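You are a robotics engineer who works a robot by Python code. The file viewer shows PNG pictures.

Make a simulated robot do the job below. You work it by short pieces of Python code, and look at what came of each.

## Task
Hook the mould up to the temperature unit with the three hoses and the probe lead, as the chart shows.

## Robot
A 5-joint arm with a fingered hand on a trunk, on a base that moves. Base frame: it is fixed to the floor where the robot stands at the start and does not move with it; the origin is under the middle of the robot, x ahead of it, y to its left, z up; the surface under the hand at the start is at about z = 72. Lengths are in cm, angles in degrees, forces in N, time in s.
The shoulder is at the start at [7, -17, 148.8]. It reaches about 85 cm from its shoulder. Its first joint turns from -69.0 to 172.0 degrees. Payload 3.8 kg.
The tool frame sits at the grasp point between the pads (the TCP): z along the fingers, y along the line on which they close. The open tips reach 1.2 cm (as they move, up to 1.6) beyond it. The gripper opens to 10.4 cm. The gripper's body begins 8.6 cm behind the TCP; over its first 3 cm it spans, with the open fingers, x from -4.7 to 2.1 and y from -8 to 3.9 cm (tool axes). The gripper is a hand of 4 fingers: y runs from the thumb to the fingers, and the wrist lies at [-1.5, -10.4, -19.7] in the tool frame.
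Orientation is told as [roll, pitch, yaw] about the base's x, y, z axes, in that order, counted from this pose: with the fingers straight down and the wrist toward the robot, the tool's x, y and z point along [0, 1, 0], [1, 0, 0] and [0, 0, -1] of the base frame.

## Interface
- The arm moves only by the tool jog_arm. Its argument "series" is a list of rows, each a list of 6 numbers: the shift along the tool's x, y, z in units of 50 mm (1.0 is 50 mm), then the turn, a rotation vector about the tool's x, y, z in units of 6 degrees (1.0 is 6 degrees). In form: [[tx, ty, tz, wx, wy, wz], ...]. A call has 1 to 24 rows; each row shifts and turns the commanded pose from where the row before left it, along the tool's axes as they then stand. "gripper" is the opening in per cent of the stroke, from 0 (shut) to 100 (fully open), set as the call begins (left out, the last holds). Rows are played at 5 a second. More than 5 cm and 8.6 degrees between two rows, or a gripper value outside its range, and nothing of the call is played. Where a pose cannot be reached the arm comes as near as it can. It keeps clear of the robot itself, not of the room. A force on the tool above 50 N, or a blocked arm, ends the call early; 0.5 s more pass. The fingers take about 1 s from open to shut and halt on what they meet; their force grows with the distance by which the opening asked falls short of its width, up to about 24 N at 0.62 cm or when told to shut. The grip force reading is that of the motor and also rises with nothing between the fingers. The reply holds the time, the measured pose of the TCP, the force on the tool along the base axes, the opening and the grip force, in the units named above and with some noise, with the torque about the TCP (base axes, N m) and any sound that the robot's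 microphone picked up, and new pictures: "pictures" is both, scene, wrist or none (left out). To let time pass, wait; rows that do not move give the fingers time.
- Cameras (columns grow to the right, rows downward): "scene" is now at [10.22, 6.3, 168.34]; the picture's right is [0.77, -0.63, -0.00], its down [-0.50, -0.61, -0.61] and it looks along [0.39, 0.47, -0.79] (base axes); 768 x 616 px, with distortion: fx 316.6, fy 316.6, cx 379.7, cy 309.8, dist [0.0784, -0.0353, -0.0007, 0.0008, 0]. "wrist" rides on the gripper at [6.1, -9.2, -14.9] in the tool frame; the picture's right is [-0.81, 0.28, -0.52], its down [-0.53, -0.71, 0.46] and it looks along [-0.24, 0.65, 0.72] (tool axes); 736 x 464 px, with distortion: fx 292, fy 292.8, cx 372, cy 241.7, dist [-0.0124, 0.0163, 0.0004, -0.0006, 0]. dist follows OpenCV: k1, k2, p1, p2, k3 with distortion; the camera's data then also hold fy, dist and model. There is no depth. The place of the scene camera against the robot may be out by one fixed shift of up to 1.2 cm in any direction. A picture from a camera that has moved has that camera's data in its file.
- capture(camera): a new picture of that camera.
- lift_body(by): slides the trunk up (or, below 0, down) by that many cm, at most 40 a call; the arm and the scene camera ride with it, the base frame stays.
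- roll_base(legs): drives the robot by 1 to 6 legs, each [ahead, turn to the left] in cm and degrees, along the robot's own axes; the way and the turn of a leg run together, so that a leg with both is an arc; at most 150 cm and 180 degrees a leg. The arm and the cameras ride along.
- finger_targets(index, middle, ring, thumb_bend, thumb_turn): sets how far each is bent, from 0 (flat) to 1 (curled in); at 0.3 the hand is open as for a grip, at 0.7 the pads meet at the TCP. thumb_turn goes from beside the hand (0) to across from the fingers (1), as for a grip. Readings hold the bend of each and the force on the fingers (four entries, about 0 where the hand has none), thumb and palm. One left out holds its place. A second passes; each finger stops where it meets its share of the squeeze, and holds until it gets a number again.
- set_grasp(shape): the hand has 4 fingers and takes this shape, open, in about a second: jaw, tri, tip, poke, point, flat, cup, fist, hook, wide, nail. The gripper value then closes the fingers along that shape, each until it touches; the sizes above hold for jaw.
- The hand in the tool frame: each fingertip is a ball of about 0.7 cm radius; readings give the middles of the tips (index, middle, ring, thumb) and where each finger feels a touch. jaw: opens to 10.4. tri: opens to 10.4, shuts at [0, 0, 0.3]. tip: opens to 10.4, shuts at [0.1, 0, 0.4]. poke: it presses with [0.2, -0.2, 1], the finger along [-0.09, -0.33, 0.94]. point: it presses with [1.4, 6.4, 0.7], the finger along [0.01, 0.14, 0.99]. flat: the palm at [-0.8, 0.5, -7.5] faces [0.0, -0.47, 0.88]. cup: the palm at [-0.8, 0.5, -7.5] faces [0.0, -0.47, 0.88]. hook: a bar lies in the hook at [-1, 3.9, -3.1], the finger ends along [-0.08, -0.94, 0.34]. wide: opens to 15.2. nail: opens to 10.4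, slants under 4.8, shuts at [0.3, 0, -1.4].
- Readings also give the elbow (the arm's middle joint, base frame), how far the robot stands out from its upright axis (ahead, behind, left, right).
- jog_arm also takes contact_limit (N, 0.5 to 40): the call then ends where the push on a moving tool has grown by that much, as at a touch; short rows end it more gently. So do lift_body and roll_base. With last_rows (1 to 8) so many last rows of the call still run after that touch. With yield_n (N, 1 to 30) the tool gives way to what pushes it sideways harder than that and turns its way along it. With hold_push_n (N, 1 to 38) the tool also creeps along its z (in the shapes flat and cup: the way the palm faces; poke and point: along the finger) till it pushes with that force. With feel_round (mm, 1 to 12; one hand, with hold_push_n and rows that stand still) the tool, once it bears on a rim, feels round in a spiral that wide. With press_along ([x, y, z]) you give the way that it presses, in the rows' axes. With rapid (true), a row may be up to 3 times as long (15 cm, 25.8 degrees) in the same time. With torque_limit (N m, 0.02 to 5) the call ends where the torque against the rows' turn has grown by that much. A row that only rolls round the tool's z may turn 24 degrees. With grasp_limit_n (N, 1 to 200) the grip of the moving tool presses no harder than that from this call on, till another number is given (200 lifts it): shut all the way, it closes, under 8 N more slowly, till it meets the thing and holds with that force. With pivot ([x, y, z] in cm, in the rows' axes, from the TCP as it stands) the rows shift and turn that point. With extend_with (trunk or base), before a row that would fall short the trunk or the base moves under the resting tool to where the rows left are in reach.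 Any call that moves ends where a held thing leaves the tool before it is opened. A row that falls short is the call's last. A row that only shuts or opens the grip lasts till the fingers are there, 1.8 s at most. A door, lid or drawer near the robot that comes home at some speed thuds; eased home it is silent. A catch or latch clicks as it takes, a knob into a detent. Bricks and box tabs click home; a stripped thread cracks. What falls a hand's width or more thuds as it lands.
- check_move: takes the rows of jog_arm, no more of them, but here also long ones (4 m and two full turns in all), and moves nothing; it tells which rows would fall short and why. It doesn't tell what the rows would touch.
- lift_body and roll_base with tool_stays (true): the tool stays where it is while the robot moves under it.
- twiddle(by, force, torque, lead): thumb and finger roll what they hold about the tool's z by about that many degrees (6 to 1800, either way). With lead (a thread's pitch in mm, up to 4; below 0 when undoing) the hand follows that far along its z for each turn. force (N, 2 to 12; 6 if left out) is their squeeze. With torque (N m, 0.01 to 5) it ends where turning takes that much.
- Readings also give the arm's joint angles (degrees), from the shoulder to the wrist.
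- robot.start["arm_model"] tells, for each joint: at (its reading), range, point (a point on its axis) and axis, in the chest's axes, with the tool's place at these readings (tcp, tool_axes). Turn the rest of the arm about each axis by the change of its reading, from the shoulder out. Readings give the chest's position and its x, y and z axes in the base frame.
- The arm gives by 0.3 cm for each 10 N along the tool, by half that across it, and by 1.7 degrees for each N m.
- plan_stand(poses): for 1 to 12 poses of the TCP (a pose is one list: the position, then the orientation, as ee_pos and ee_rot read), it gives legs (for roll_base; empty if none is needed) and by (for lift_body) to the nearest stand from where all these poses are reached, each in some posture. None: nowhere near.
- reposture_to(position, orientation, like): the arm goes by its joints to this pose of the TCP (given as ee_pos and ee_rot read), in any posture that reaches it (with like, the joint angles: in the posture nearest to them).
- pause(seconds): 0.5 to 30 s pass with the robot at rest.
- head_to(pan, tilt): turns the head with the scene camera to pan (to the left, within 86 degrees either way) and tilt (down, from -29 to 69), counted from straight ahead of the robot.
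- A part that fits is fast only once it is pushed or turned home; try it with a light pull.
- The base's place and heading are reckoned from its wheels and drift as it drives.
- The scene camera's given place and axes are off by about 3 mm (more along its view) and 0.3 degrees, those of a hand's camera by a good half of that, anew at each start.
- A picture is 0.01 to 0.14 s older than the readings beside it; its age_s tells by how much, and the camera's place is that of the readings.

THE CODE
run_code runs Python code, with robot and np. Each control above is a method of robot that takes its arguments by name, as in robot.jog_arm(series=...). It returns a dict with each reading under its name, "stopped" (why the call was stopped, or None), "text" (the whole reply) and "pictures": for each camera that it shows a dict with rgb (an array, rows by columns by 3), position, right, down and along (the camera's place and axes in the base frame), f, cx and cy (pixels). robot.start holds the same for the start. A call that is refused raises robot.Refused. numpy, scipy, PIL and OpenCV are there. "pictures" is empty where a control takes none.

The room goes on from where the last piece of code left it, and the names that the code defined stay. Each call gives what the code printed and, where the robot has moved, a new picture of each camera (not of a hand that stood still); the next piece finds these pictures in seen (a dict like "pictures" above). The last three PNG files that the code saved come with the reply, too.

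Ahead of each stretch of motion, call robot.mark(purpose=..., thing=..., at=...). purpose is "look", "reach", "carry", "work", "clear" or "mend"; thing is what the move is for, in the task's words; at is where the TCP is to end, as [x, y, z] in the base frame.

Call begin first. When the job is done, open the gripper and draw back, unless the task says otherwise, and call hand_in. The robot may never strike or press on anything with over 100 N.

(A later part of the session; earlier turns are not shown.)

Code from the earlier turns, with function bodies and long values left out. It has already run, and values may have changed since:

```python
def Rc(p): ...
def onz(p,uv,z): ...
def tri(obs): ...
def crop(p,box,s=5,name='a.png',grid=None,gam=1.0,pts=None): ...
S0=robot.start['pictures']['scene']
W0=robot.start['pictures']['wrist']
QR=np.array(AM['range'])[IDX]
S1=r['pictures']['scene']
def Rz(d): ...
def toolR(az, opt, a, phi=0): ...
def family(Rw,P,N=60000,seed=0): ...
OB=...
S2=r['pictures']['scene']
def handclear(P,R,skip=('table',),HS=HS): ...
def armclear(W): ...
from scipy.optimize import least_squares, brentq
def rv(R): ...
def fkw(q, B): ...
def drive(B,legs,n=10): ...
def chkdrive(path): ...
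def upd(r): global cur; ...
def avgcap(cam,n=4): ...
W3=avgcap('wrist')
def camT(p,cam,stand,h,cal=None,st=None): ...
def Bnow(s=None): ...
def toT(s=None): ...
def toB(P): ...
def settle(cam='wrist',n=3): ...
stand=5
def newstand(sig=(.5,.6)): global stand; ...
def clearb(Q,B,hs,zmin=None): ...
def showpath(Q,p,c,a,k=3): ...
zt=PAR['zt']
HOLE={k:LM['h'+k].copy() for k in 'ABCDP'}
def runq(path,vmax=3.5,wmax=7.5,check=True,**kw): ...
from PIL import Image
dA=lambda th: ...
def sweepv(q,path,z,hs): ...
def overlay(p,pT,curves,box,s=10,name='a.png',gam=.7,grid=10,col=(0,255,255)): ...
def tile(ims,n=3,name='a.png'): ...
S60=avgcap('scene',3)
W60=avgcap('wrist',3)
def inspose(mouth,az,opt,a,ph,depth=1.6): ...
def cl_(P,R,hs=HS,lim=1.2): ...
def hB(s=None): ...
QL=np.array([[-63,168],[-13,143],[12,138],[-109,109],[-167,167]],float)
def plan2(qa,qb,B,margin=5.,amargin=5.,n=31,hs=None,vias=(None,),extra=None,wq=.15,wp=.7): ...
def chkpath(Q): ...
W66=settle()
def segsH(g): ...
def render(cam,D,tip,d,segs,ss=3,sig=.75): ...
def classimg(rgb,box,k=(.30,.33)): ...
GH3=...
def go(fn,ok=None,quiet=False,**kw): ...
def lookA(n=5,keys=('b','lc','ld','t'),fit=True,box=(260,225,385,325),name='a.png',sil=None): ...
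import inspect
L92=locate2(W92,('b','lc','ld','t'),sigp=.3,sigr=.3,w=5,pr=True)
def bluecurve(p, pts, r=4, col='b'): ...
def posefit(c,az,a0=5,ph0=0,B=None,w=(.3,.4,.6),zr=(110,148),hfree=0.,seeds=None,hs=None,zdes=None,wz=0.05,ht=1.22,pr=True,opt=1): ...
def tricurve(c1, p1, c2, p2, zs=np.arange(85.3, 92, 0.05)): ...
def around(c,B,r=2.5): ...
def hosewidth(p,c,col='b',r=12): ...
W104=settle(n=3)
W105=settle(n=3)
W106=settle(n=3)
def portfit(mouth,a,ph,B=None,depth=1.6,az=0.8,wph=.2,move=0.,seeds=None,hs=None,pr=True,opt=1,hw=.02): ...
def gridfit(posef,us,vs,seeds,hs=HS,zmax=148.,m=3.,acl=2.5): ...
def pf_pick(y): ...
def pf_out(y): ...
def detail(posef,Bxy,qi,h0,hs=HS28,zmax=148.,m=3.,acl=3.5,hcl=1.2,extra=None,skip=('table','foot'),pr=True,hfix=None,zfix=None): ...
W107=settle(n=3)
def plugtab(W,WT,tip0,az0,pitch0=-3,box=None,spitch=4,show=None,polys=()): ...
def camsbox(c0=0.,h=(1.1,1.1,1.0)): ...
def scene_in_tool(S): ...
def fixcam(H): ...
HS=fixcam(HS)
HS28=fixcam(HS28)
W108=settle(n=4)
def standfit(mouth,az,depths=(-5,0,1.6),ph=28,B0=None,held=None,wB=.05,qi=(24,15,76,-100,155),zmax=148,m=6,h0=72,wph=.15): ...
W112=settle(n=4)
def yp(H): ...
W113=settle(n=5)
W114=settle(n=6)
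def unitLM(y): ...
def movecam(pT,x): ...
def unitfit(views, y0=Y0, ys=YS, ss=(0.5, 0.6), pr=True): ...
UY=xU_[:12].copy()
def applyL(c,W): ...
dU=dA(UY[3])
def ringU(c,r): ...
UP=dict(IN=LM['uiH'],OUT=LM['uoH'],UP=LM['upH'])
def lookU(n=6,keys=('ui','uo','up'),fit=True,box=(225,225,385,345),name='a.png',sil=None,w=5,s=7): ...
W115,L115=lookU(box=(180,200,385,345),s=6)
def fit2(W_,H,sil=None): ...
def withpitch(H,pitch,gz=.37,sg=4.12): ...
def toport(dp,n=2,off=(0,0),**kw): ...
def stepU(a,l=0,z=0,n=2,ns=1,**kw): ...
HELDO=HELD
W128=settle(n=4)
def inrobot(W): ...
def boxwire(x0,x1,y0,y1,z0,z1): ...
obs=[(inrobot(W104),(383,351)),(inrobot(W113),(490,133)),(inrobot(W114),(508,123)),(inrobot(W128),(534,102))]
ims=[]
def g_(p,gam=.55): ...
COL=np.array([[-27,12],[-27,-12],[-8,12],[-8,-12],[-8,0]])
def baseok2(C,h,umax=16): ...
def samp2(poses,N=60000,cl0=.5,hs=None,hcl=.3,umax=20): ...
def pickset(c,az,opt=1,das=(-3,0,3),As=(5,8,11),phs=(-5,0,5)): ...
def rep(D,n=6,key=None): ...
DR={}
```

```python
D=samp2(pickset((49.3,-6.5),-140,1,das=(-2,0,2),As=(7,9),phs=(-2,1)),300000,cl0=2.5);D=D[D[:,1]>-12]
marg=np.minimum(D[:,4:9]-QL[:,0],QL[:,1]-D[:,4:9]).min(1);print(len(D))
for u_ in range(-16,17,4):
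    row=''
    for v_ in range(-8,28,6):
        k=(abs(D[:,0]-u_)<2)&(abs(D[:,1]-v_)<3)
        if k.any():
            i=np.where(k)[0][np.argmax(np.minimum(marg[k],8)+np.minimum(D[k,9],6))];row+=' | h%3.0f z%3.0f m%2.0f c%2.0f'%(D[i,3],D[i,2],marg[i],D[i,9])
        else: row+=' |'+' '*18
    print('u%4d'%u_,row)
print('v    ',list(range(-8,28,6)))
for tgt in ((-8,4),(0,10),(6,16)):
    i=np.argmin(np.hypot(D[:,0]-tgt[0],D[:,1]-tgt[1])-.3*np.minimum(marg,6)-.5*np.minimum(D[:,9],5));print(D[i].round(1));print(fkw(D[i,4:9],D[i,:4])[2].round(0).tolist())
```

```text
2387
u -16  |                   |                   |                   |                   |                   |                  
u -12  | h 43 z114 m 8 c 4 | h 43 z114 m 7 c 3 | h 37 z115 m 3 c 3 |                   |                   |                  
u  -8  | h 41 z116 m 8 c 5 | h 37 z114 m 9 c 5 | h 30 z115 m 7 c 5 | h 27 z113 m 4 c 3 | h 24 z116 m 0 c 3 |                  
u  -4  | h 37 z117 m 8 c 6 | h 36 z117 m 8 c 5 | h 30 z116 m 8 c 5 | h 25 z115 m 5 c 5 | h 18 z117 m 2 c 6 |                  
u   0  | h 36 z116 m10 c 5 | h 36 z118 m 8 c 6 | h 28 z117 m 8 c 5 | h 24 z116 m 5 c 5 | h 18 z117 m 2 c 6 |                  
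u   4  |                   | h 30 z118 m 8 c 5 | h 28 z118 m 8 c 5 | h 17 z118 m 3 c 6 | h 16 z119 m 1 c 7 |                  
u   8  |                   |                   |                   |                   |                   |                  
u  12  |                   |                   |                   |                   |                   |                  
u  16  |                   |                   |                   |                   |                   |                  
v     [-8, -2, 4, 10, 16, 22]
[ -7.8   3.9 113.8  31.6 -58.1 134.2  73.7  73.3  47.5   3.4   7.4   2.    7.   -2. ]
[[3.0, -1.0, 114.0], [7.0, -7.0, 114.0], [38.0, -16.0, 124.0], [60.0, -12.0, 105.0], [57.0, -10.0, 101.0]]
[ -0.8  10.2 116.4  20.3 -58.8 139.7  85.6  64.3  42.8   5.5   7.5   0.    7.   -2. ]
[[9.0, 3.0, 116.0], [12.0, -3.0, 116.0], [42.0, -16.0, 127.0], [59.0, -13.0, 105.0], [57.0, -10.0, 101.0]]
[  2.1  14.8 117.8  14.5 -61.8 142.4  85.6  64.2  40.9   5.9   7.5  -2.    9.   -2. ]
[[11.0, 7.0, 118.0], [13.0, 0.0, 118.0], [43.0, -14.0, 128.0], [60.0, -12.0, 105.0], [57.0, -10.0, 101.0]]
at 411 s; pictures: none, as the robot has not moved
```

```python
OB['nutIN']=(UP['IN']+dU*.6,np.array([.6,1.,1.]),Rz(UY[3]))
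def insset(mouth,az,As,phs,depth=1.6): return [inspose(mouth,az,1,a,ph,depth)+((0,a,ph),) for a in As for ph in phs]
def samp3(poses,N=60000,cl0=1.5,hcl=.2,skip=('table','foot'),hs=None,umax=5):
    out=[]
    for k,(P,Rw,tag) in enumerate(poses):
        hc=handclear(P,Rw,skip,HS if hs is None else hs)
        if hc<hcl: continue
        Q,C,h,W,e=family(Rw,np.array(P,float),N,k)
        ok=baseok2(C,h,umax)&(C[:,1]>-15)&(Q[:,1]>-13.5-np.clip(Q[:,0]-40,-99,20)*.25)&(Q>QL[:,0]).all(1)&(Q<QL[:,1]).all(1)
        Q,C,h,W=Q[ok],C[ok],h[ok],W[ok]
        if len(Q)==0: continue
        cl=armclear(W);ok=cl>cl0
        out.append(np.c_[C,h,Q,cl,np.full(len(Q),hc),np.tile(tag,(len(Q),1))][ok])
    return np.vstack(out) if out else np.zeros((0,14))
def gridrep(D,us,vs,du=2.5,dv=3,extra=True):
    marg=np.minimum(D[:,4:9]-QL[:,0],QL[:,1]-D[:,4:9]).min(1);print('      '+''.join('| v=%-22d'%v for v in vs))
    for u_ in us:
        row=''
        for v_ in vs:
            k=(abs(D[:,0]-u_)<du)&(abs(D[:,1]-v_)<dv)
            if k.any():
                i=np.where(k)[0][np.argmax(np.minimum(marg[k],8)+np.minimum(D[k,9],4))];row+='| h%3.0f z%3.0f m%2.0f f%3.0f q%4.0f '%(D[i,3],D[i,2],marg[i],D[i,13],D[i,8])
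            else: row+='|'+' '*25
        print('u%4d '%u_+row)
for ph in range(15,111,10):
    P_,R_=inspose(UP['IN'],1.6,1,12,ph);print(ph,{k:v[0] for k,v in cl_(P_,R_,HS,1.5).items()},end='; ')
DIN=samp3(insset(UP['IN'],1.6,(12,),range(20,101,5)),80000)
print('\nIN q5>0');gridrep(DIN[DIN[:,8]>0],range(-35,1,5),range(-10,31,8),dv=4)
print('IN q5<0');gridrep(DIN[DIN[:,8]<0],range(-35,1,5),range(-10,31,8),dv=4)
DBB=samp3(insset(HOLE['B'],0,(12,),range(14,41,4)),120000,skip=('table','foot','nutB'),hcl=0)
print('B');gridrep(DBB,range(-35,1,5),range(-10,31,8),dv=4)
```

```text
15 {'unit': 0.7, 'nutIN': 1.0}; 25 {'unit': 1.2, 'nutIN': 0.9}; 35 {'unit': 1.2, 'nutIN': 0.9}; 45 {'unit': 0.8, 'nutIN': 0.9}; 55 {'nutIN': 0.9}; 65 {'nutIN': 0.9}; 75 {'nutIN': 0.9}; 85 {'nutIN': 1.0}; 95 {'table': 0.8, 'nutIN': 1.0}; 105 {'table': -0.1, 'nutIN': 1.0}; 
IN q5>0
      | v=-10                   | v=-2                    | v=6                     | v=14                    | v=22                    | v=30                    
u -35 | h163 z114 m12 f 70 q 127 | h 97 z121 m 8 f 30 q 157 | h 99 z124 m 8 f 20 q 155 | h 81 z138 m10 f 20 q 157 | h 76 z141 m 9 f 20 q 158 | h 72 z147 m 9 f 20 q 158 
u -30 | h168 z111 m13 f 70 q 133 | h172 z120 m 7 f 65 q 128 | h 61 z137 m 8 f 55 q 159 | h 65 z135 m 8 f 45 q 159 | h 65 z144 m 9 f 40 q 158 | h 66 z141 m 8 f 35 q 159 
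u -25 | h177 z111 m10 f 65 q 137 | h 62 z132 m 4 f 65 q 163 | h 60 z131 m 7 f 65 q 160 | h 61 z129 m 8 f 55 q 159 | h 59 z134 m10 f 50 q 155 | h 57 z137 m 8 f 45 q 153 
u -20 | h-175 z111 m 8 f 65 q 145 | h 62 z135 m 3 f 75 q 164 | h 61 z137 m 6 f 70 q 161 | h 61 z140 m 8 f 65 q 159 | h 61 z140 m 9 f 55 q 158 | h 60 z138 m10 f 50 q 157 
u -15 | h-171 z119 m 3 f 70 q 141 | h 64 z138 m 1 f 85 q 166 | h 64 z147 m 3 f 75 q 164 | h 66 z121 m 3 f 75 q 164 | h 65 z127 m 5 f 65 q 162 | h 62 z147 m 8 f 55 q 159 
u -10 |                         |                         |                         |                         |                         |                         
u  -5 |                         |                         |                         |                         |                         |                         
u   0 |                         |                         |                         |                         |                         |                         
IN q5<0
      | v=-10                   | v=-2                    | v=6                     | v=14                    | v=22                    | v=30                    
u -35 | h133 z129 m10 f 80 q -63 | h149 z137 m 9 f 70 q -68 | h150 z142 m10 f 65 q -75 | h151 z148 m 9 f 60 q -80 | h120 z147 m 8 f 65 q -93 | h 92 z141 m10 f 70 q-109 
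u -30 | h145 z137 m11 f 75 q -66 | h149 z144 m14 f 70 q -74 | h149 z148 m14 f 65 q -80 | h163 z148 m 8 f 60 q -73 | h 77 z123 m11 f 75 q -71 | h 69 z123 m 9 f 70 q -63 
u -25 | h151 z137 m11 f 75 q -64 | h148 z145 m11 f 70 q -70 | h133 z147 m15 f 70 q -85 | h115 z141 m10 f 70 q -88 | h110 z146 m18 f 70 q-108 | h111 z147 m11 f 65 q-106 
u -20 | h154 z142 m17 f 75 q -69 | h173 z145 m 9 f 65 q -61 | h131 z144 m11 f 70 q -80 | h130 z148 m 9 f 65 q -86 | h114 z148 m18 f 65 q-115 | h103 z141 m12 f 65 q-117 
u -15 | h171 z144 m 9 f 70 q -60 | h180 z148 m 9 f 65 q -56 | h135 z144 m 9 f 70 q -75 | h128 z144 m10 f 65 q -90 | h118 z146 m16 f 65 q-107 | h106 z143 m14 f 60 q-127 
u -10 | h104 z146 m 8 f 75 q-159 | h101 z147 m 8 f 70 q-159 | h100 z143 m11 f 70 q-156 | h100 z147 m14 f 65 q-153 | h 98 z147 m10 f 60 q-157 | h 97 z141 m11 f 55 q-156 
u  -5 | h106 z145 m10 f 75 q-157 | h107 z147 m13 f 70 q-154 | h102 z148 m10 f 60 q-157 | h101 z145 m10 f 55 q-157 | h101 z143 m10 f 50 q-157 | h104 z144 m13 f 45 q-152 
u   0 |                         |                         |                         |                         |                         |                         
B
      | v=-10                   | v=-2                    | v=6                     | v=14                    | v=22                    | v=30                    
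u -35 |                         |                         |                         | h 75 z126 m 8 f 22 q 135 | h 65 z138 m 7 f 22 q 136 | h 61 z136 m19 f 22 q 136 
u -30 |                         |                         | h 88 z121 m10 f 22 q 144 | h 72 z133 m17 f 22 q 145 | h 66 z139 m22 f 22 q 145 | h 60 z144 m15 f 22 q 139 
u -25 |                         | h 92 z123 m 9 f 22 q 150 | h 79 z131 m13 f 22 q 151 | h 73 z130 m10 f 22 q 147 | h 66 z146 m17 f 22 q 150 | h 55 z143 m14 f 22 q 143 
u -20 | h101 z118 m 5 f 22 q 152 | h 89 z125 m 9 f 22 q 153 | h 81 z134 m13 f 22 q 154 | h 74 z145 m11 f 22 q 156 | h 66 z148 m14 f 22 q 153 | h 62 z148 m19 f 22 q 148 
u -15 | h 97 z124 m 8 f 22 q 159 | h 91 z131 m 7 f 22 q 159 | h 79 z138 m 8 f 22 q 159 | h 74 z139 m10 f 22 q 157 | h 71 z148 m 9 f 22 q 158 | h 61 z148 m15 f 22 q 152 
u -10 | h103 z121 m 5 f 22 q 162 | h 88 z138 m 4 f 22 q 163 | h 79 z148 m 3 f 22 q 164 | h 73 z142 m 6 f 22 q 161 | h 70 z144 m 7 f 22 q 159 | h 63 z148 m10 f 22 q 157 
u  -5 | h 93 z131 m 0 f 22 q 167 |                         |                         | h 78 z141 m 0 f 22 q 167 | h 70 z146 m 3 f 22 q 164 | h 71 z147 m 0 f 22 q 167 
u   0 |                         |                         |                         |                         |                         |
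at 411 s; pictures: none, as the robot has not moved
```

```python
def classimg_r(rgb,box,k=(.30,.33)): pass
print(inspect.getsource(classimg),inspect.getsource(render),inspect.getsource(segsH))
for nm,uv in (('r1 tip',(451,30.5)),('r1 rear',(420,28)),('r2 tip',(443,12)),('r2 rear',(413.5,10))): print(nm,onz(L92,np.array(uv,float),86.04).round(2))
def pf_r1(y):
    Rw=toolR(-140+y[0],1,8+y[1],-1+y[2]);return np.array([49.3,-6.5,zt+1.22]),Rw,np.r_[1*y[0],1*y[1],1*y[2]]
for Bxy in ((-1,10),(-3,8),(1,12),(-5,6),(2,9)):
    x=detail(pf_r1,Bxy,[-58,138,85,64,43],22,m=6,acl=6,zmax=148)
```

```text
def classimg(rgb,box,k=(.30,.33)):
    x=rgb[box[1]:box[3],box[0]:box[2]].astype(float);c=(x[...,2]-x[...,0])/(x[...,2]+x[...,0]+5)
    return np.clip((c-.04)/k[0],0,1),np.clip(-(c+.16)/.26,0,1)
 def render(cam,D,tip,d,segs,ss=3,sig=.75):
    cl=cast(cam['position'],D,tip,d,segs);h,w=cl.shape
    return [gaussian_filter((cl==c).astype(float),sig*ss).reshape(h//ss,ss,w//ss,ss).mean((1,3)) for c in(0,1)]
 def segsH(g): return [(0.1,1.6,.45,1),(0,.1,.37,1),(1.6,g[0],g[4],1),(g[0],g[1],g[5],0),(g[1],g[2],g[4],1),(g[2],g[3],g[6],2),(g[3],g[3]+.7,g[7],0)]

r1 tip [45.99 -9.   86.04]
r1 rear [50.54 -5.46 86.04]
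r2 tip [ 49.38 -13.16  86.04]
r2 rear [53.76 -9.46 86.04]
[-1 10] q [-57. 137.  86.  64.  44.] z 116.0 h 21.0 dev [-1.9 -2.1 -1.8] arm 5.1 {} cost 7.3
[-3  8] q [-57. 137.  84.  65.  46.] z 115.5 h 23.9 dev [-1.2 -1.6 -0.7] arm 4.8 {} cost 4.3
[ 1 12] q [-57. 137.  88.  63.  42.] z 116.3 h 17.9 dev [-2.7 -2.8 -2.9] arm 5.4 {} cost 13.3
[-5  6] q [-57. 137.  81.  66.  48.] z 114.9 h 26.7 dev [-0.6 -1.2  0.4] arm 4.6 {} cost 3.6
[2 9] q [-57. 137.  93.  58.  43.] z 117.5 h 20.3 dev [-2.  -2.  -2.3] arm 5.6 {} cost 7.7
at 411 s; pictures: none, as the robot has not moved
```

```python
print(QR)
def pf_r1(y):
    Rw=toolR(-142+y[0],1,8+y[1],-1+y[2]);return np.array([49.25,-6.5,zt+1.22]),Rw,np.r_[1*y[0],1*y[1],1*y[2]]
for Bxy in ((-1,10),(-2,12),(0,14),(2,16),(-3,14),(4,16)):
    x=detail(pf_r1,Bxy,[-58,138,85,64,43],22,m=1,acl=5.5,zmax=148)
for Bxy in ((-22,8),(-24,6),(-25,9),(-22,3)):
    xs=standfit(UP['IN'],1.6,B0=np.r_[Bxy,0,0],wB=10,m=5,h0=61,ph=55,held=HELDO,qi=(30,5,70,-70,160))
```

```text
[[ -66.  170.]
 [ -23.  147.]
 [   2.  144.]
 [-115.  115.]
 [-172.  172.]]
[-1 10] q [-62. 137.  85.  61.  44.] z 119.2 h 22.6 dev [ 0. -0. -0.] arm 6.7 {} cost 0.0
[-2 12] q [-62. 138.  81.  66.  43.] z 117.9 h 20.8 dev [ 0.  0. -0.] arm 6.1 {} cost 0.0
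[ 0 14] q [-62. 141.  83.  65.  41.] z 117.9 h 16.9 dev [-0. -0. -0.] arm 6.2 {} cost 0.0
[ 2 16] q [-62. 142.  85.  64.  39.] z 118.1 h 13.4 dev [-0.4 -0.4 -0.5] arm 6.3 {} cost 0.3
[-3 14] q [-62. 139.  76.  70.  42.] z 116.4 h 19.1 dev [-0.1 -0.1  0.2] arm 5.0 {} cost 0.4
[ 4 16] q [-62. 142.  89.  60.  38.] z 119.1 h 12.2 dev [-0.8 -0.8 -0.8] arm 6.8 {} cost 1.1
B [-22.    8.  148.   61.3] cost 11.43
    -5 [ 22. -11.  42. -19. 163.] phi 83 arm 16.3 {}
    0 [ 29.  -8.  37. -27. 164.] phi 75 arm 11.4 {'table': 2.3}
    1.6 [ 32.  -7.  33. -29. 164.] phi 73 arm 9.8 {'unit': 2.1, 'table': 2.3, 'nutIN': 1.0}
B [-24.    6.  145.9  60.8] cost 10.31
    -5 [ 26. -11.  40. -23. 164.] phi 82 arm 16.2 {}
    0 [ 35.  -7.  32. -29. 164.] phi 74 arm 11.1 {'table': 2.4}
    1.6 [ 39.  -6.  26. -30. 164.] phi 71 arm 9.5 {'unit': 2.1, 'table': 2.4, 'nutIN': 1.0}
B [-25.   9. 148.  61.] cost 5.38
    -5 [ 23.  -9.  44. -27. 163.] phi 78 arm 15.6 {}
    0 [ 31.  -6.  36. -34. 163.] phi 70 arm 10.4 {}
    1.6 [ 35.  -4.  30. -34. 163.] phi 67 arm 8.7 {'unit': 2.1, 'nutIN': 1.0}
B [-22.    3.  143.   61.5] cost 20.72
    -5 [ 27. -13.  40. -18. 165.] phi 88 arm 15.1 {}
    0 [ 34.  -9.  35. -27. 166.] phi 80 arm 12.1 {'table': 1.9}
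    1.6 [ 38.  -8.  31. -29. 166.] phi 77 arm 10.6 {'unit': 2.1, 'table': 2.1, 'nutIN': 1.0}
at 411 s; pictures: none, as the robot has not moved
```

```python
OB['box']=(np.array([55.,-65.,92.]),np.array([30.,27.,18.]),np.eye(3))
xr=detail(pf_r1,(-.5,13),[-60,139,84,64,42],19,m=2,acl=5.5,zmax=148)
SR=np.array([-.5,13,147.6,xr[6]]);qpk=xr[:5]
def f(q):
    p,R=fkw(q,SR)[:2];p0,R0=fkw(qpk,SR)[:2];return np.r_[p-p0-[1,0,4.5],.1*np.degrees(rv(R@R0.T)),.05*(q-qpk),3*np.clip(QL[:,0]-q,0,None),3*np.clip(q-QL[:,1],0,None)]
qhi=least_squares(f,qpk).x;print(qhi.round(1),fkw(qhi,SR)[0].round(1))
Bn=Bnow();dv_=SR[:2]-Bn[:2];th=np.degrees(np.arctan2(dv_[1],dv_[0]));legs=[[0,round(th-Bn[3],1)],[round(np.linalg.norm(dv_),1),0],[0,round(SR[3]-th,1)]];print(legs)
pth=drive(Bn[[0,1,3]],legs,12);print(chkdrive(pth))
for q_ in (qpk,qhi): h_,a_=sweepv(q_,pth,147.6,HS28);print(h_.min().round(1),a_.min().round(1))
Bt=Bn.copy();Bt[2]=147.6
Q,p,c,a=plan2(cur.q,qhi,Bt,margin=5,amargin=5,hs=HS28);showpath(Q,p,c,a)
```

```text
[-0.5 13. ] q [-61. 141.  83.  65.  42.] z 117.2 h 17.8 dev [ 0.  0. -0.] arm 5.9 {} cost 0.0
[-56.  139.7  81.2  72.1  44.8] [ 50.3  -6.4 121.2]
[[0, -86.0], [32.1, 0], [0, 36.6]]
max u of body 15.4, nearest leg 47.9, min u -30.8
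3.1 17.7
7.8 16.4
    [  21.    7.   96. -107.  163.] [ 13.1  65.8 106.9] hand 5.3 arm 19.3
    [ 10.   9. 109. -93. 151.] [ 12.8  64.8 108.1] hand 5.0 arm 20.1
    [ -1.  14. 118. -76. 139.] [ 12.9  62.8 110.4] hand 5.1 arm 21.8
    [-10.  24. 121. -57. 128.] [ 13.6  60.5 112.4] hand 5.2 arm 21.6
    [-18.  38. 120. -36. 116.] [ 14.5  58.3 113.8] hand 6.0 arm 18.4
    [-24.  55. 116. -16. 104.] [ 15.4  56.3 115.1] hand 7.6 arm 18.0
    [-29.  74. 112.   2.  92.] [ 16.   54.5 116.7] hand 9.8 arm 20.8
    [-34.  93. 107.  19.  80.] [ 16.4  52.8 118.1] hand 11.8 arm 22.5
    [-40. 110. 100.  35.  68.] [ 16.9  51.1 119.1] hand 13.3 arm 26.4
    [-47. 125.  92.  53.  56.] [ 17.3  49.6 119.9] hand 14.7 arm 28.9
    [-56. 140.  81.  72.  45.] [ 16.9  49.3 121.2] hand 15.9 arm 27.8
at 411 s; pictures: none, as the robot has not moved
```

```python
import inspect
print(cur.q if hasattr(cur,'q') else cur)
print(Bnow() if callable(Bnow) else Bnow)
print(np.round(np.array(Q),1))
print(qhi,qpk,legs,SR)
```

```text
[  21.4    6.8   95.9 -107.1  163.3]
[-30.85  23.35 136.13  67.2 ]
[[  21.4    6.8   95.9 -107.1  163.3]
 [  17.6    7.4  100.4 -102.4  159.3]
 [  13.8    8.2  104.7  -97.7  155.3]
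 [  10.1    9.2  108.6  -92.7  151.4]
 [   6.4   10.4  112.2  -87.5  147.4]
 [   2.8   12.1  115.2  -82.   143.4]
 [  -0.7   14.2  117.7  -76.2  139.5]
 [  -4.1   16.8  119.5  -70.   135.5]
 [  -7.2   19.9  120.6  -63.6  131.6]
 [ -10.3   23.6  121.2  -56.9  127.6]
 [ -13.1   27.8  121.2  -50.1  123.7]
 [ -15.7   32.4  120.8  -43.1  119.7]
 [ -18.1   37.6  120.   -36.2  115.8]
 [ -20.3   43.1  118.9  -29.3  111.8]
 [ -22.3   48.9  117.6  -22.6  107.8]
 [ -24.1   55.   116.3  -16.1  103.8]
 [ -25.9   61.2  114.8   -9.8   99.8]
 [ -27.5   67.6  113.3   -3.7   95.8]
 [ -29.    74.   111.8    2.2   91.7]
 [ -30.6   80.3  110.2    7.8   87.7]
 [ -32.2   86.5  108.6   13.3   83.7]
 [ -33.9   92.6  106.8   18.8   79.7]
 [ -35.7   98.6  104.9   24.2   75.7]
 [ -37.7  104.3  102.7   29.8   71.7]
 [ -39.8  109.8  100.3   35.4   67.8]
 [ -42.1  115.2   97.7   41.1   63.9]
 [ -44.7  120.3   94.8   47.    60. ]
 [ -47.3  125.3   91.6   53.1   56.2]
 [ -50.2  130.2   88.3   59.4   52.4]
 [ -53.1  135.    84.7   65.7   48.6]
 [ -56.   139.7   81.2   72.1   44.8]]
[-56.03 139.72  81.16  72.08  44.8 ] [-60.81 140.64  83.35  64.89  42.48] [[0, -86.0], [32.1, 0], [0, 36.6]] [ -0.5   13.   147.6   17.76]
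at 411 s; pictures: none, as the robot has not moved
```

```python
from PIL import Image
S=robot.capture(camera='scene')
print(S.keys() if isinstance(S,dict) else S)
P=S['pictures']['scene']
Image.fromarray(P['rgb']).resize((1536,1232),Image.LANCZOS).save('s.png')
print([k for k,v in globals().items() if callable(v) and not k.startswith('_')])
```

```text
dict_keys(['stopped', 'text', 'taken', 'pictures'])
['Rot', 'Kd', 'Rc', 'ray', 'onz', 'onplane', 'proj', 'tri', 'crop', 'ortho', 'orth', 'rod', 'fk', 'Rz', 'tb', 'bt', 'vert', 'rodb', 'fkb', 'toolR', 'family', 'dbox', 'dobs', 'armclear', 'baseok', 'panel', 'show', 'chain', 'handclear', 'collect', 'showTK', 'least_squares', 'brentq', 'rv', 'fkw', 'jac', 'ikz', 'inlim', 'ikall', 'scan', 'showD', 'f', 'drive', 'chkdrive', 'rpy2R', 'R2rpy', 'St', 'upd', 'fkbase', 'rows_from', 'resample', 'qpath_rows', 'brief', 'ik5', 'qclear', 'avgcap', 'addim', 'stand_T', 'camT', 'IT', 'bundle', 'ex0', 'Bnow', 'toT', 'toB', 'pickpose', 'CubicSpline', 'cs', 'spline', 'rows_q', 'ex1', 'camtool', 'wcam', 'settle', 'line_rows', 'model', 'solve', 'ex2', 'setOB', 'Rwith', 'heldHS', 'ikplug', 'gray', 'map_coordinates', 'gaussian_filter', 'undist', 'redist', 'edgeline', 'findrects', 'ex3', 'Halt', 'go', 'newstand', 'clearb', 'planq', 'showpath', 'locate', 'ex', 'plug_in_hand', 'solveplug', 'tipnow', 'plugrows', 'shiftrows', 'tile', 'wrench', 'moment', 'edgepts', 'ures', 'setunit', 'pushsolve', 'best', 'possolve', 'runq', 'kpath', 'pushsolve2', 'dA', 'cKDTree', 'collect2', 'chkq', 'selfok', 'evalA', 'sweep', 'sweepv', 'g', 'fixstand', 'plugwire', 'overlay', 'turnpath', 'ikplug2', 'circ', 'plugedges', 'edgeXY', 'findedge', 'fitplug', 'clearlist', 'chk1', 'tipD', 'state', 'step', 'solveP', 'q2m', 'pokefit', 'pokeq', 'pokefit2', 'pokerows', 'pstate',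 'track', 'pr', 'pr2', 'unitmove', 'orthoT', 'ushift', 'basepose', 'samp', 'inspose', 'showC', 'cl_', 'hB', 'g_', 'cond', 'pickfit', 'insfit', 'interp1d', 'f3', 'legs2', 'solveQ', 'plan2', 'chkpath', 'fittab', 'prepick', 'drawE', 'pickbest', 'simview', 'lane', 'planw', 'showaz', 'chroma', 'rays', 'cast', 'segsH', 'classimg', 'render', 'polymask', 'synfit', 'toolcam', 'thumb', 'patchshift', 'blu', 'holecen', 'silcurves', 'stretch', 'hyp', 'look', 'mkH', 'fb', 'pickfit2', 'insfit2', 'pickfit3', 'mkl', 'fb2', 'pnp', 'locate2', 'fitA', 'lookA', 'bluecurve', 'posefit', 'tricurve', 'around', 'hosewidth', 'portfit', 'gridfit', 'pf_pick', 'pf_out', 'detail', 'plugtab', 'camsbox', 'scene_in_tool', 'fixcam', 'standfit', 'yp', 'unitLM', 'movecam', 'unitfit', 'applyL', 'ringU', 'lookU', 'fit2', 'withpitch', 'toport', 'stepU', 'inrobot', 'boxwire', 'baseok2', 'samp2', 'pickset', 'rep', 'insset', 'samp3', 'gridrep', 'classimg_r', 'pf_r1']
at 411 s; pictures: s.png
```

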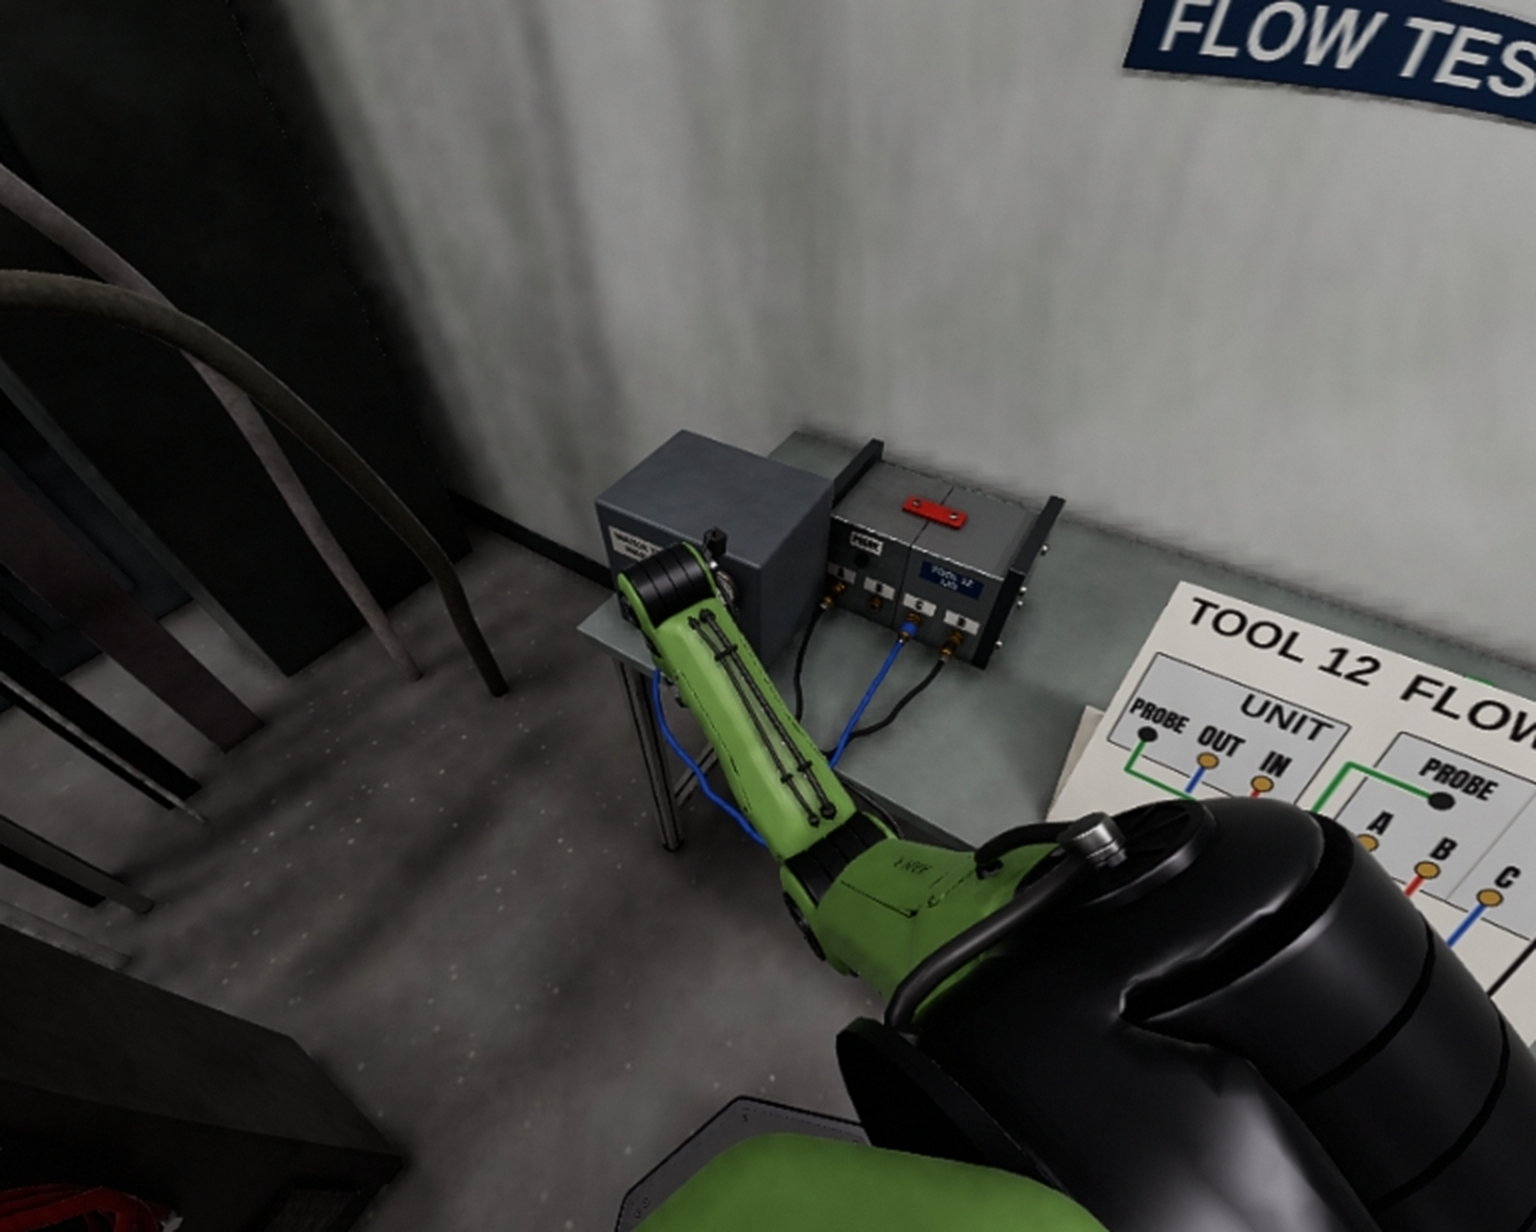

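```python
print(GH3)
B=Bnow().copy();B[2]=147.6
p,R,c,a=clearb(np.array(Q),B,HS28);showpath(Q,p,c,a)
D=drive((B[0],B[1],B[3]),legs);print(chkdrive(D))
for x,y,h in D[::2]:
    p,R,c,a=clearb(np.array([qhi]),[x,y,147.6,h],HS28);print(np.round([x,y,h],1),p[0].round(1),c.round(1),a.round(1))
print(chkpath(np.array(Q)))
```

```text
[2.3  3.9  4.5  5.68 0.85 0.93 0.56 0.45]
    [  21.    7.   96. -107.  163.] [ 13.1  65.8 106.9] hand 5.3 arm 19.3
    [ 10.   9. 109. -93. 151.] [ 12.8  64.8 108.1] hand 5.0 arm 20.1
    [ -1.  14. 118. -76. 139.] [ 12.9  62.8 110.4] hand 5.1 arm 21.8
    [-10.  24. 121. -57. 128.] [ 13.6  60.5 112.4] hand 5.2 arm 21.6
    [-18.  38. 120. -36. 116.] [ 14.5  58.3 113.8] hand 6.0 arm 18.4
    [-24.  55. 116. -16. 104.] [ 15.4  56.3 115.1] hand 7.6 arm 18.0
    [-29.  74. 112.   2.  92.] [ 16.   54.5 116.7] hand 9.8 arm 20.8
    [-34.  93. 107.  19.  80.] [ 16.4  52.8 118.1] hand 11.8 arm 22.5
    [-40. 110. 100.  35.  68.] [ 16.9  51.1 119.1] hand 13.3 arm 26.4
    [-47. 125.  92.  53.  56.] [ 17.3  49.6 119.9] hand 14.7 arm 28.9
    [-56. 140.  81.  72.  45.] [ 16.9  49.3 121.2] hand 15.9 arm 27.8
max u of body 15.4, nearest leg 47.9, min u -30.8
[-30.8  23.3  67.2] [ 16.9  49.3 121.2] [15.9] [27.8]
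[-30.8  23.3  50. ] [ 22.5  34.  121.2] [18.3] [24.8]
[-30.8  23.3  32.8] [ 23.3  17.8 121.2] [11.4] [22.3]
[-30.8  23.3  15.6] [ 19.2   2.  121.2] [16.] [23.6]
[-30.8  23.3  -1.6] [ 10.6 -11.8 121.2] [18.6] [28.4]
[-30.8  23.3 -18.8] [ -1.6 -22.5 121.2] [29.8] [32.6]
[-24.8  21.3 -18.8] [  4.5 -24.6 121.2] [25.] [29.1]
[-18.7  19.2 -18.8] [ 10.5 -26.7 121.2] [19.5] [26.6]
[-12.6  17.1 -18.8] [ 16.6 -28.7 121.2] [14.6] [25.2]
[ -6.5  15.1 -18.8] [ 22.7 -30.8 121.2] [11.3] [24.9]
[ -0.5  13.  -18.8] [ 28.8 -32.9 121.2] [10.4] [24.9]
[ -0.5  13.  -11.5] [ 34.4 -28.8 121.2] [10.] [24.9]
[-0.5 13.  -4.2] [ 39.4 -24.  121.2] [7.7] [25.1]
[-0.5 13.   3.2] [ 43.8 -18.6 121.2] [8.6] [25.]
[-0.5 13.  10.5] [ 47.5 -12.7 121.2] [10.5] [20.2]
[-0.5 13.  17.8] [ 50.4  -6.4 121.2] [12.3] [16.4]
every row is in reach
at 411 s; pictures: scene, wrist
```

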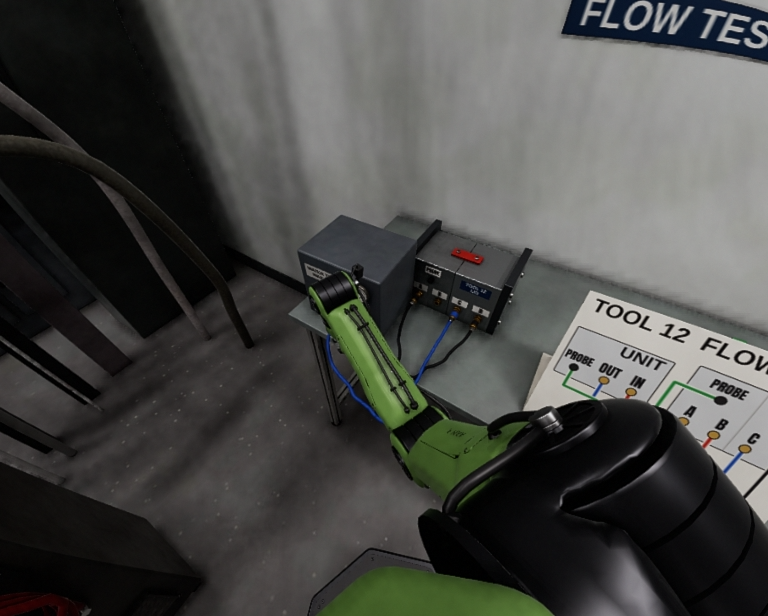

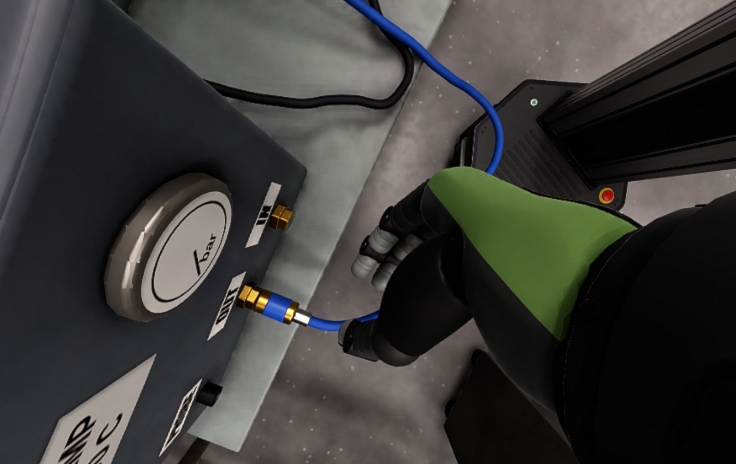

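```python
B=Bnow().copy()
print([round(float(clearb(np.array([cur.q]),[B[0],B[1],z,B[3]],HS28)[2][0]),1) for z in np.arange(136.1,148,2)])
robot.mark(purpose='reach',thing='red hose, first plug',at=toB([49.25,-6.5,zt+1.22]).round(1).tolist())
r=go('lift_body',by=round(147.6-B[2],2))
Q=np.array(Q);Q[0]=cur.q
r=runq(Q,vmax=4,wmax=8)
print(Bnow(),toT()[0])
```

```text
[4.3, 5.3, 5.5, 5.3, 5.3, 5.3]
[lift_body] stopped None; time_s 413.3; ee_pos [-1.97, 66.37, 106.69]; ee_rot [12.7, 44.2, -76.7]; force [0.2, 0.0, 0.1]; torque [0.03, 0.03, 0.0]
finger_gap 2.89; gripper_force 0.2; finger forces [0.1, 0.0, 0.1, 0.0, 0.0, 0.1]
fingertips [[0.89, 2.16, 0.41], [-0.89, 2.31, 0.39], [-2.48, -0.71, -5.46], [-0.05, -2.29, 0.28]]
joint angles [21.4, 6.9, 0.0, 95.8, 0.0, -107.2, 163.2]; chest position [-35.19, 14.99, 147.47]; 
rows 36
stopped None; time_s 422.0; ee_pos [5.52, 51.29, 121.04]; ee_rot [7.5, -3.5, -170.2]; force [0.4, 0.1, 1.1]; torque [0.01, 0.02, -0.01]
finger_gap 2.89; gripper_force 0.0; finger forces [0.1, 0.0, 0.1, 0.0, 0.0, 0.0]
fingertips [[0.9, 2.07, 0.48], [-0.89, 2.31, 0.39], [-2.48, -0.71, -5.46], [0.0, -2.31, 0.26]]
joint angles [-56.2, 139.8, 0.0, 80.9, 0.0, 72.3, 44.6]; chest position [-35.04, 15.06, 147.52]; 
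  >> joints allow a turn about the tool's z of: [0.0, 0.0]
q err [-0.17  0.08 -0.26  0.22 -0.2 ]
[-30.78  23.27 147.52  67.2 ] [ 16.91  49.4  121.04]
at 422 s; pictures: scene, wrist
```

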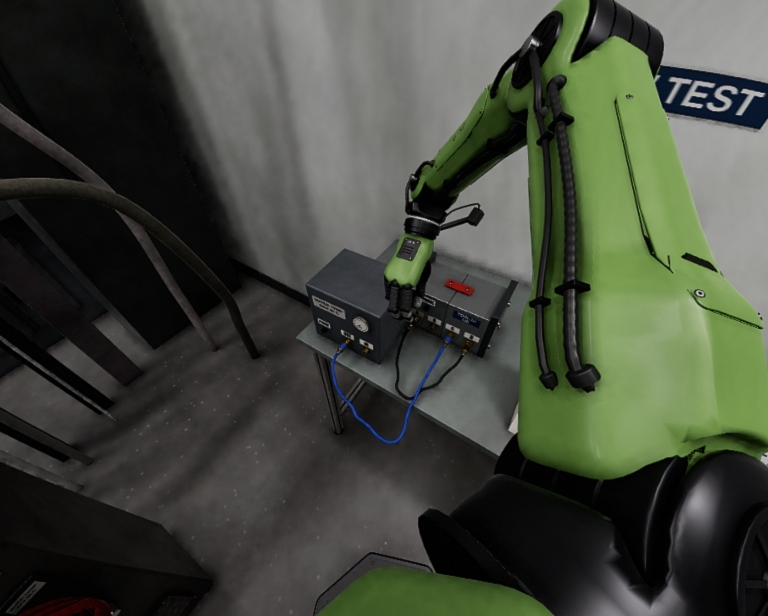

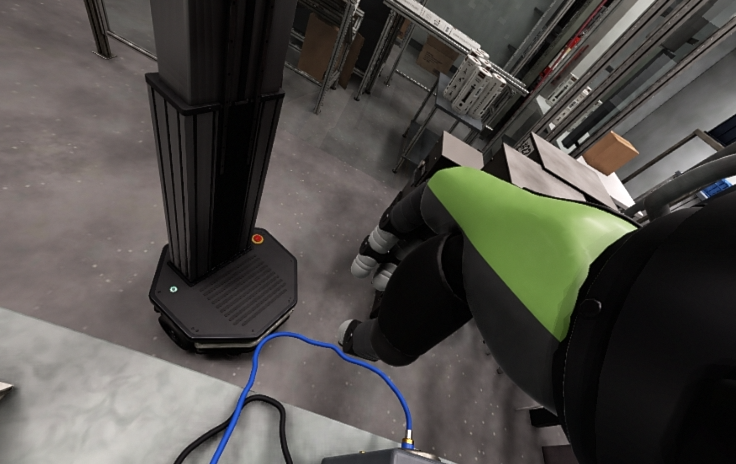

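```python
r=go('roll_base',legs=legs);newstand()
print(Bnow(),toT()[0])
```

```text
[roll_base] stopped None; time_s 429.8; ee_pos [50.16, 4.26, 121.03]; ee_rot [7.3, -3.4, 140.4]; force [-0.6, -1.6, -0.3]; torque [0.01, -0.03, 0.0]
finger_gap 2.89; gripper_force 0.1; finger forces [0.1, 0.1, 0.0, 0.0, 0.0, 0.0]
fingertips [[0.9, 2.07, 0.48], [-0.89, 2.31, 0.39], [-2.48, -0.71, -5.46], [0.02, -2.22, 0.33]]
joint angles [-56.2, 139.7, 0.0, 80.8, 0.0, 72.2, 44.6]; chest position [-3.95, 11.75, 147.55]; 
[ -1.25  13.02 147.55  17.8 ] [ 49.77  -6.5  121.03]
at 430 s; pictures: scene, wrist
```

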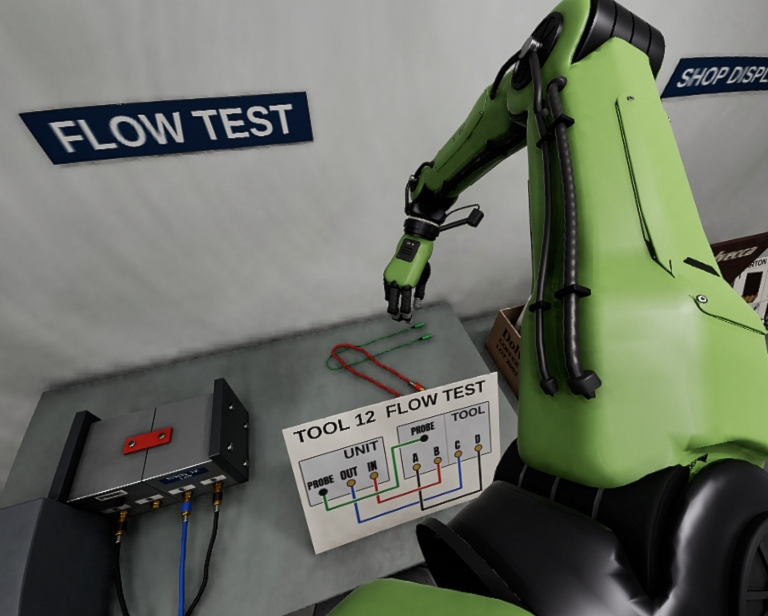

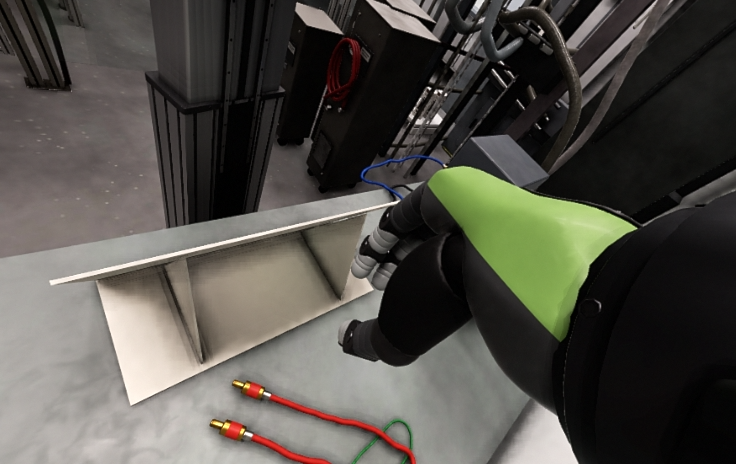

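```python
W0=settle(n=5);WT0=camT(W0,'wrist',stand,0);S0=avgcap('scene',5);ST0=camT(S0,'scene',stand,hB())
crop(W0,(190,360,450,464),5,'a.png') if False else None
```

```text
at 430 s; pictures: none, as the robot has not moved
```

```python
def obwire(k):
    c,h,R=OB[k];return [c+w@R.T for w in boxwire(-h[0],h[0],-h[1],h[1],-h[2],h[2])]
r1=np.array([46.0,-9.0,zt+.9]);r2=np.array([49.4,-13.2,zt+.9])
cv=obwire('chart')+obwire('foot')+[np.array([r1,r1-6*dA(-142)]),np.array([r2,r2-6*dA(-142)])]
overlay(W0,WT0,cv,(30,180,460,464),3,'a.png',.8,20)
overlay(S0,ST0,cv+obwire('mould')+obwire('plateR')+obwire('table'),(40,290,520,580),3,'b.png',.8,20)
crop(W0,(195,365,325,464),9,'c.png',10)
```

```text
at 430 s; pictures: a.png, b.png, c.png
```

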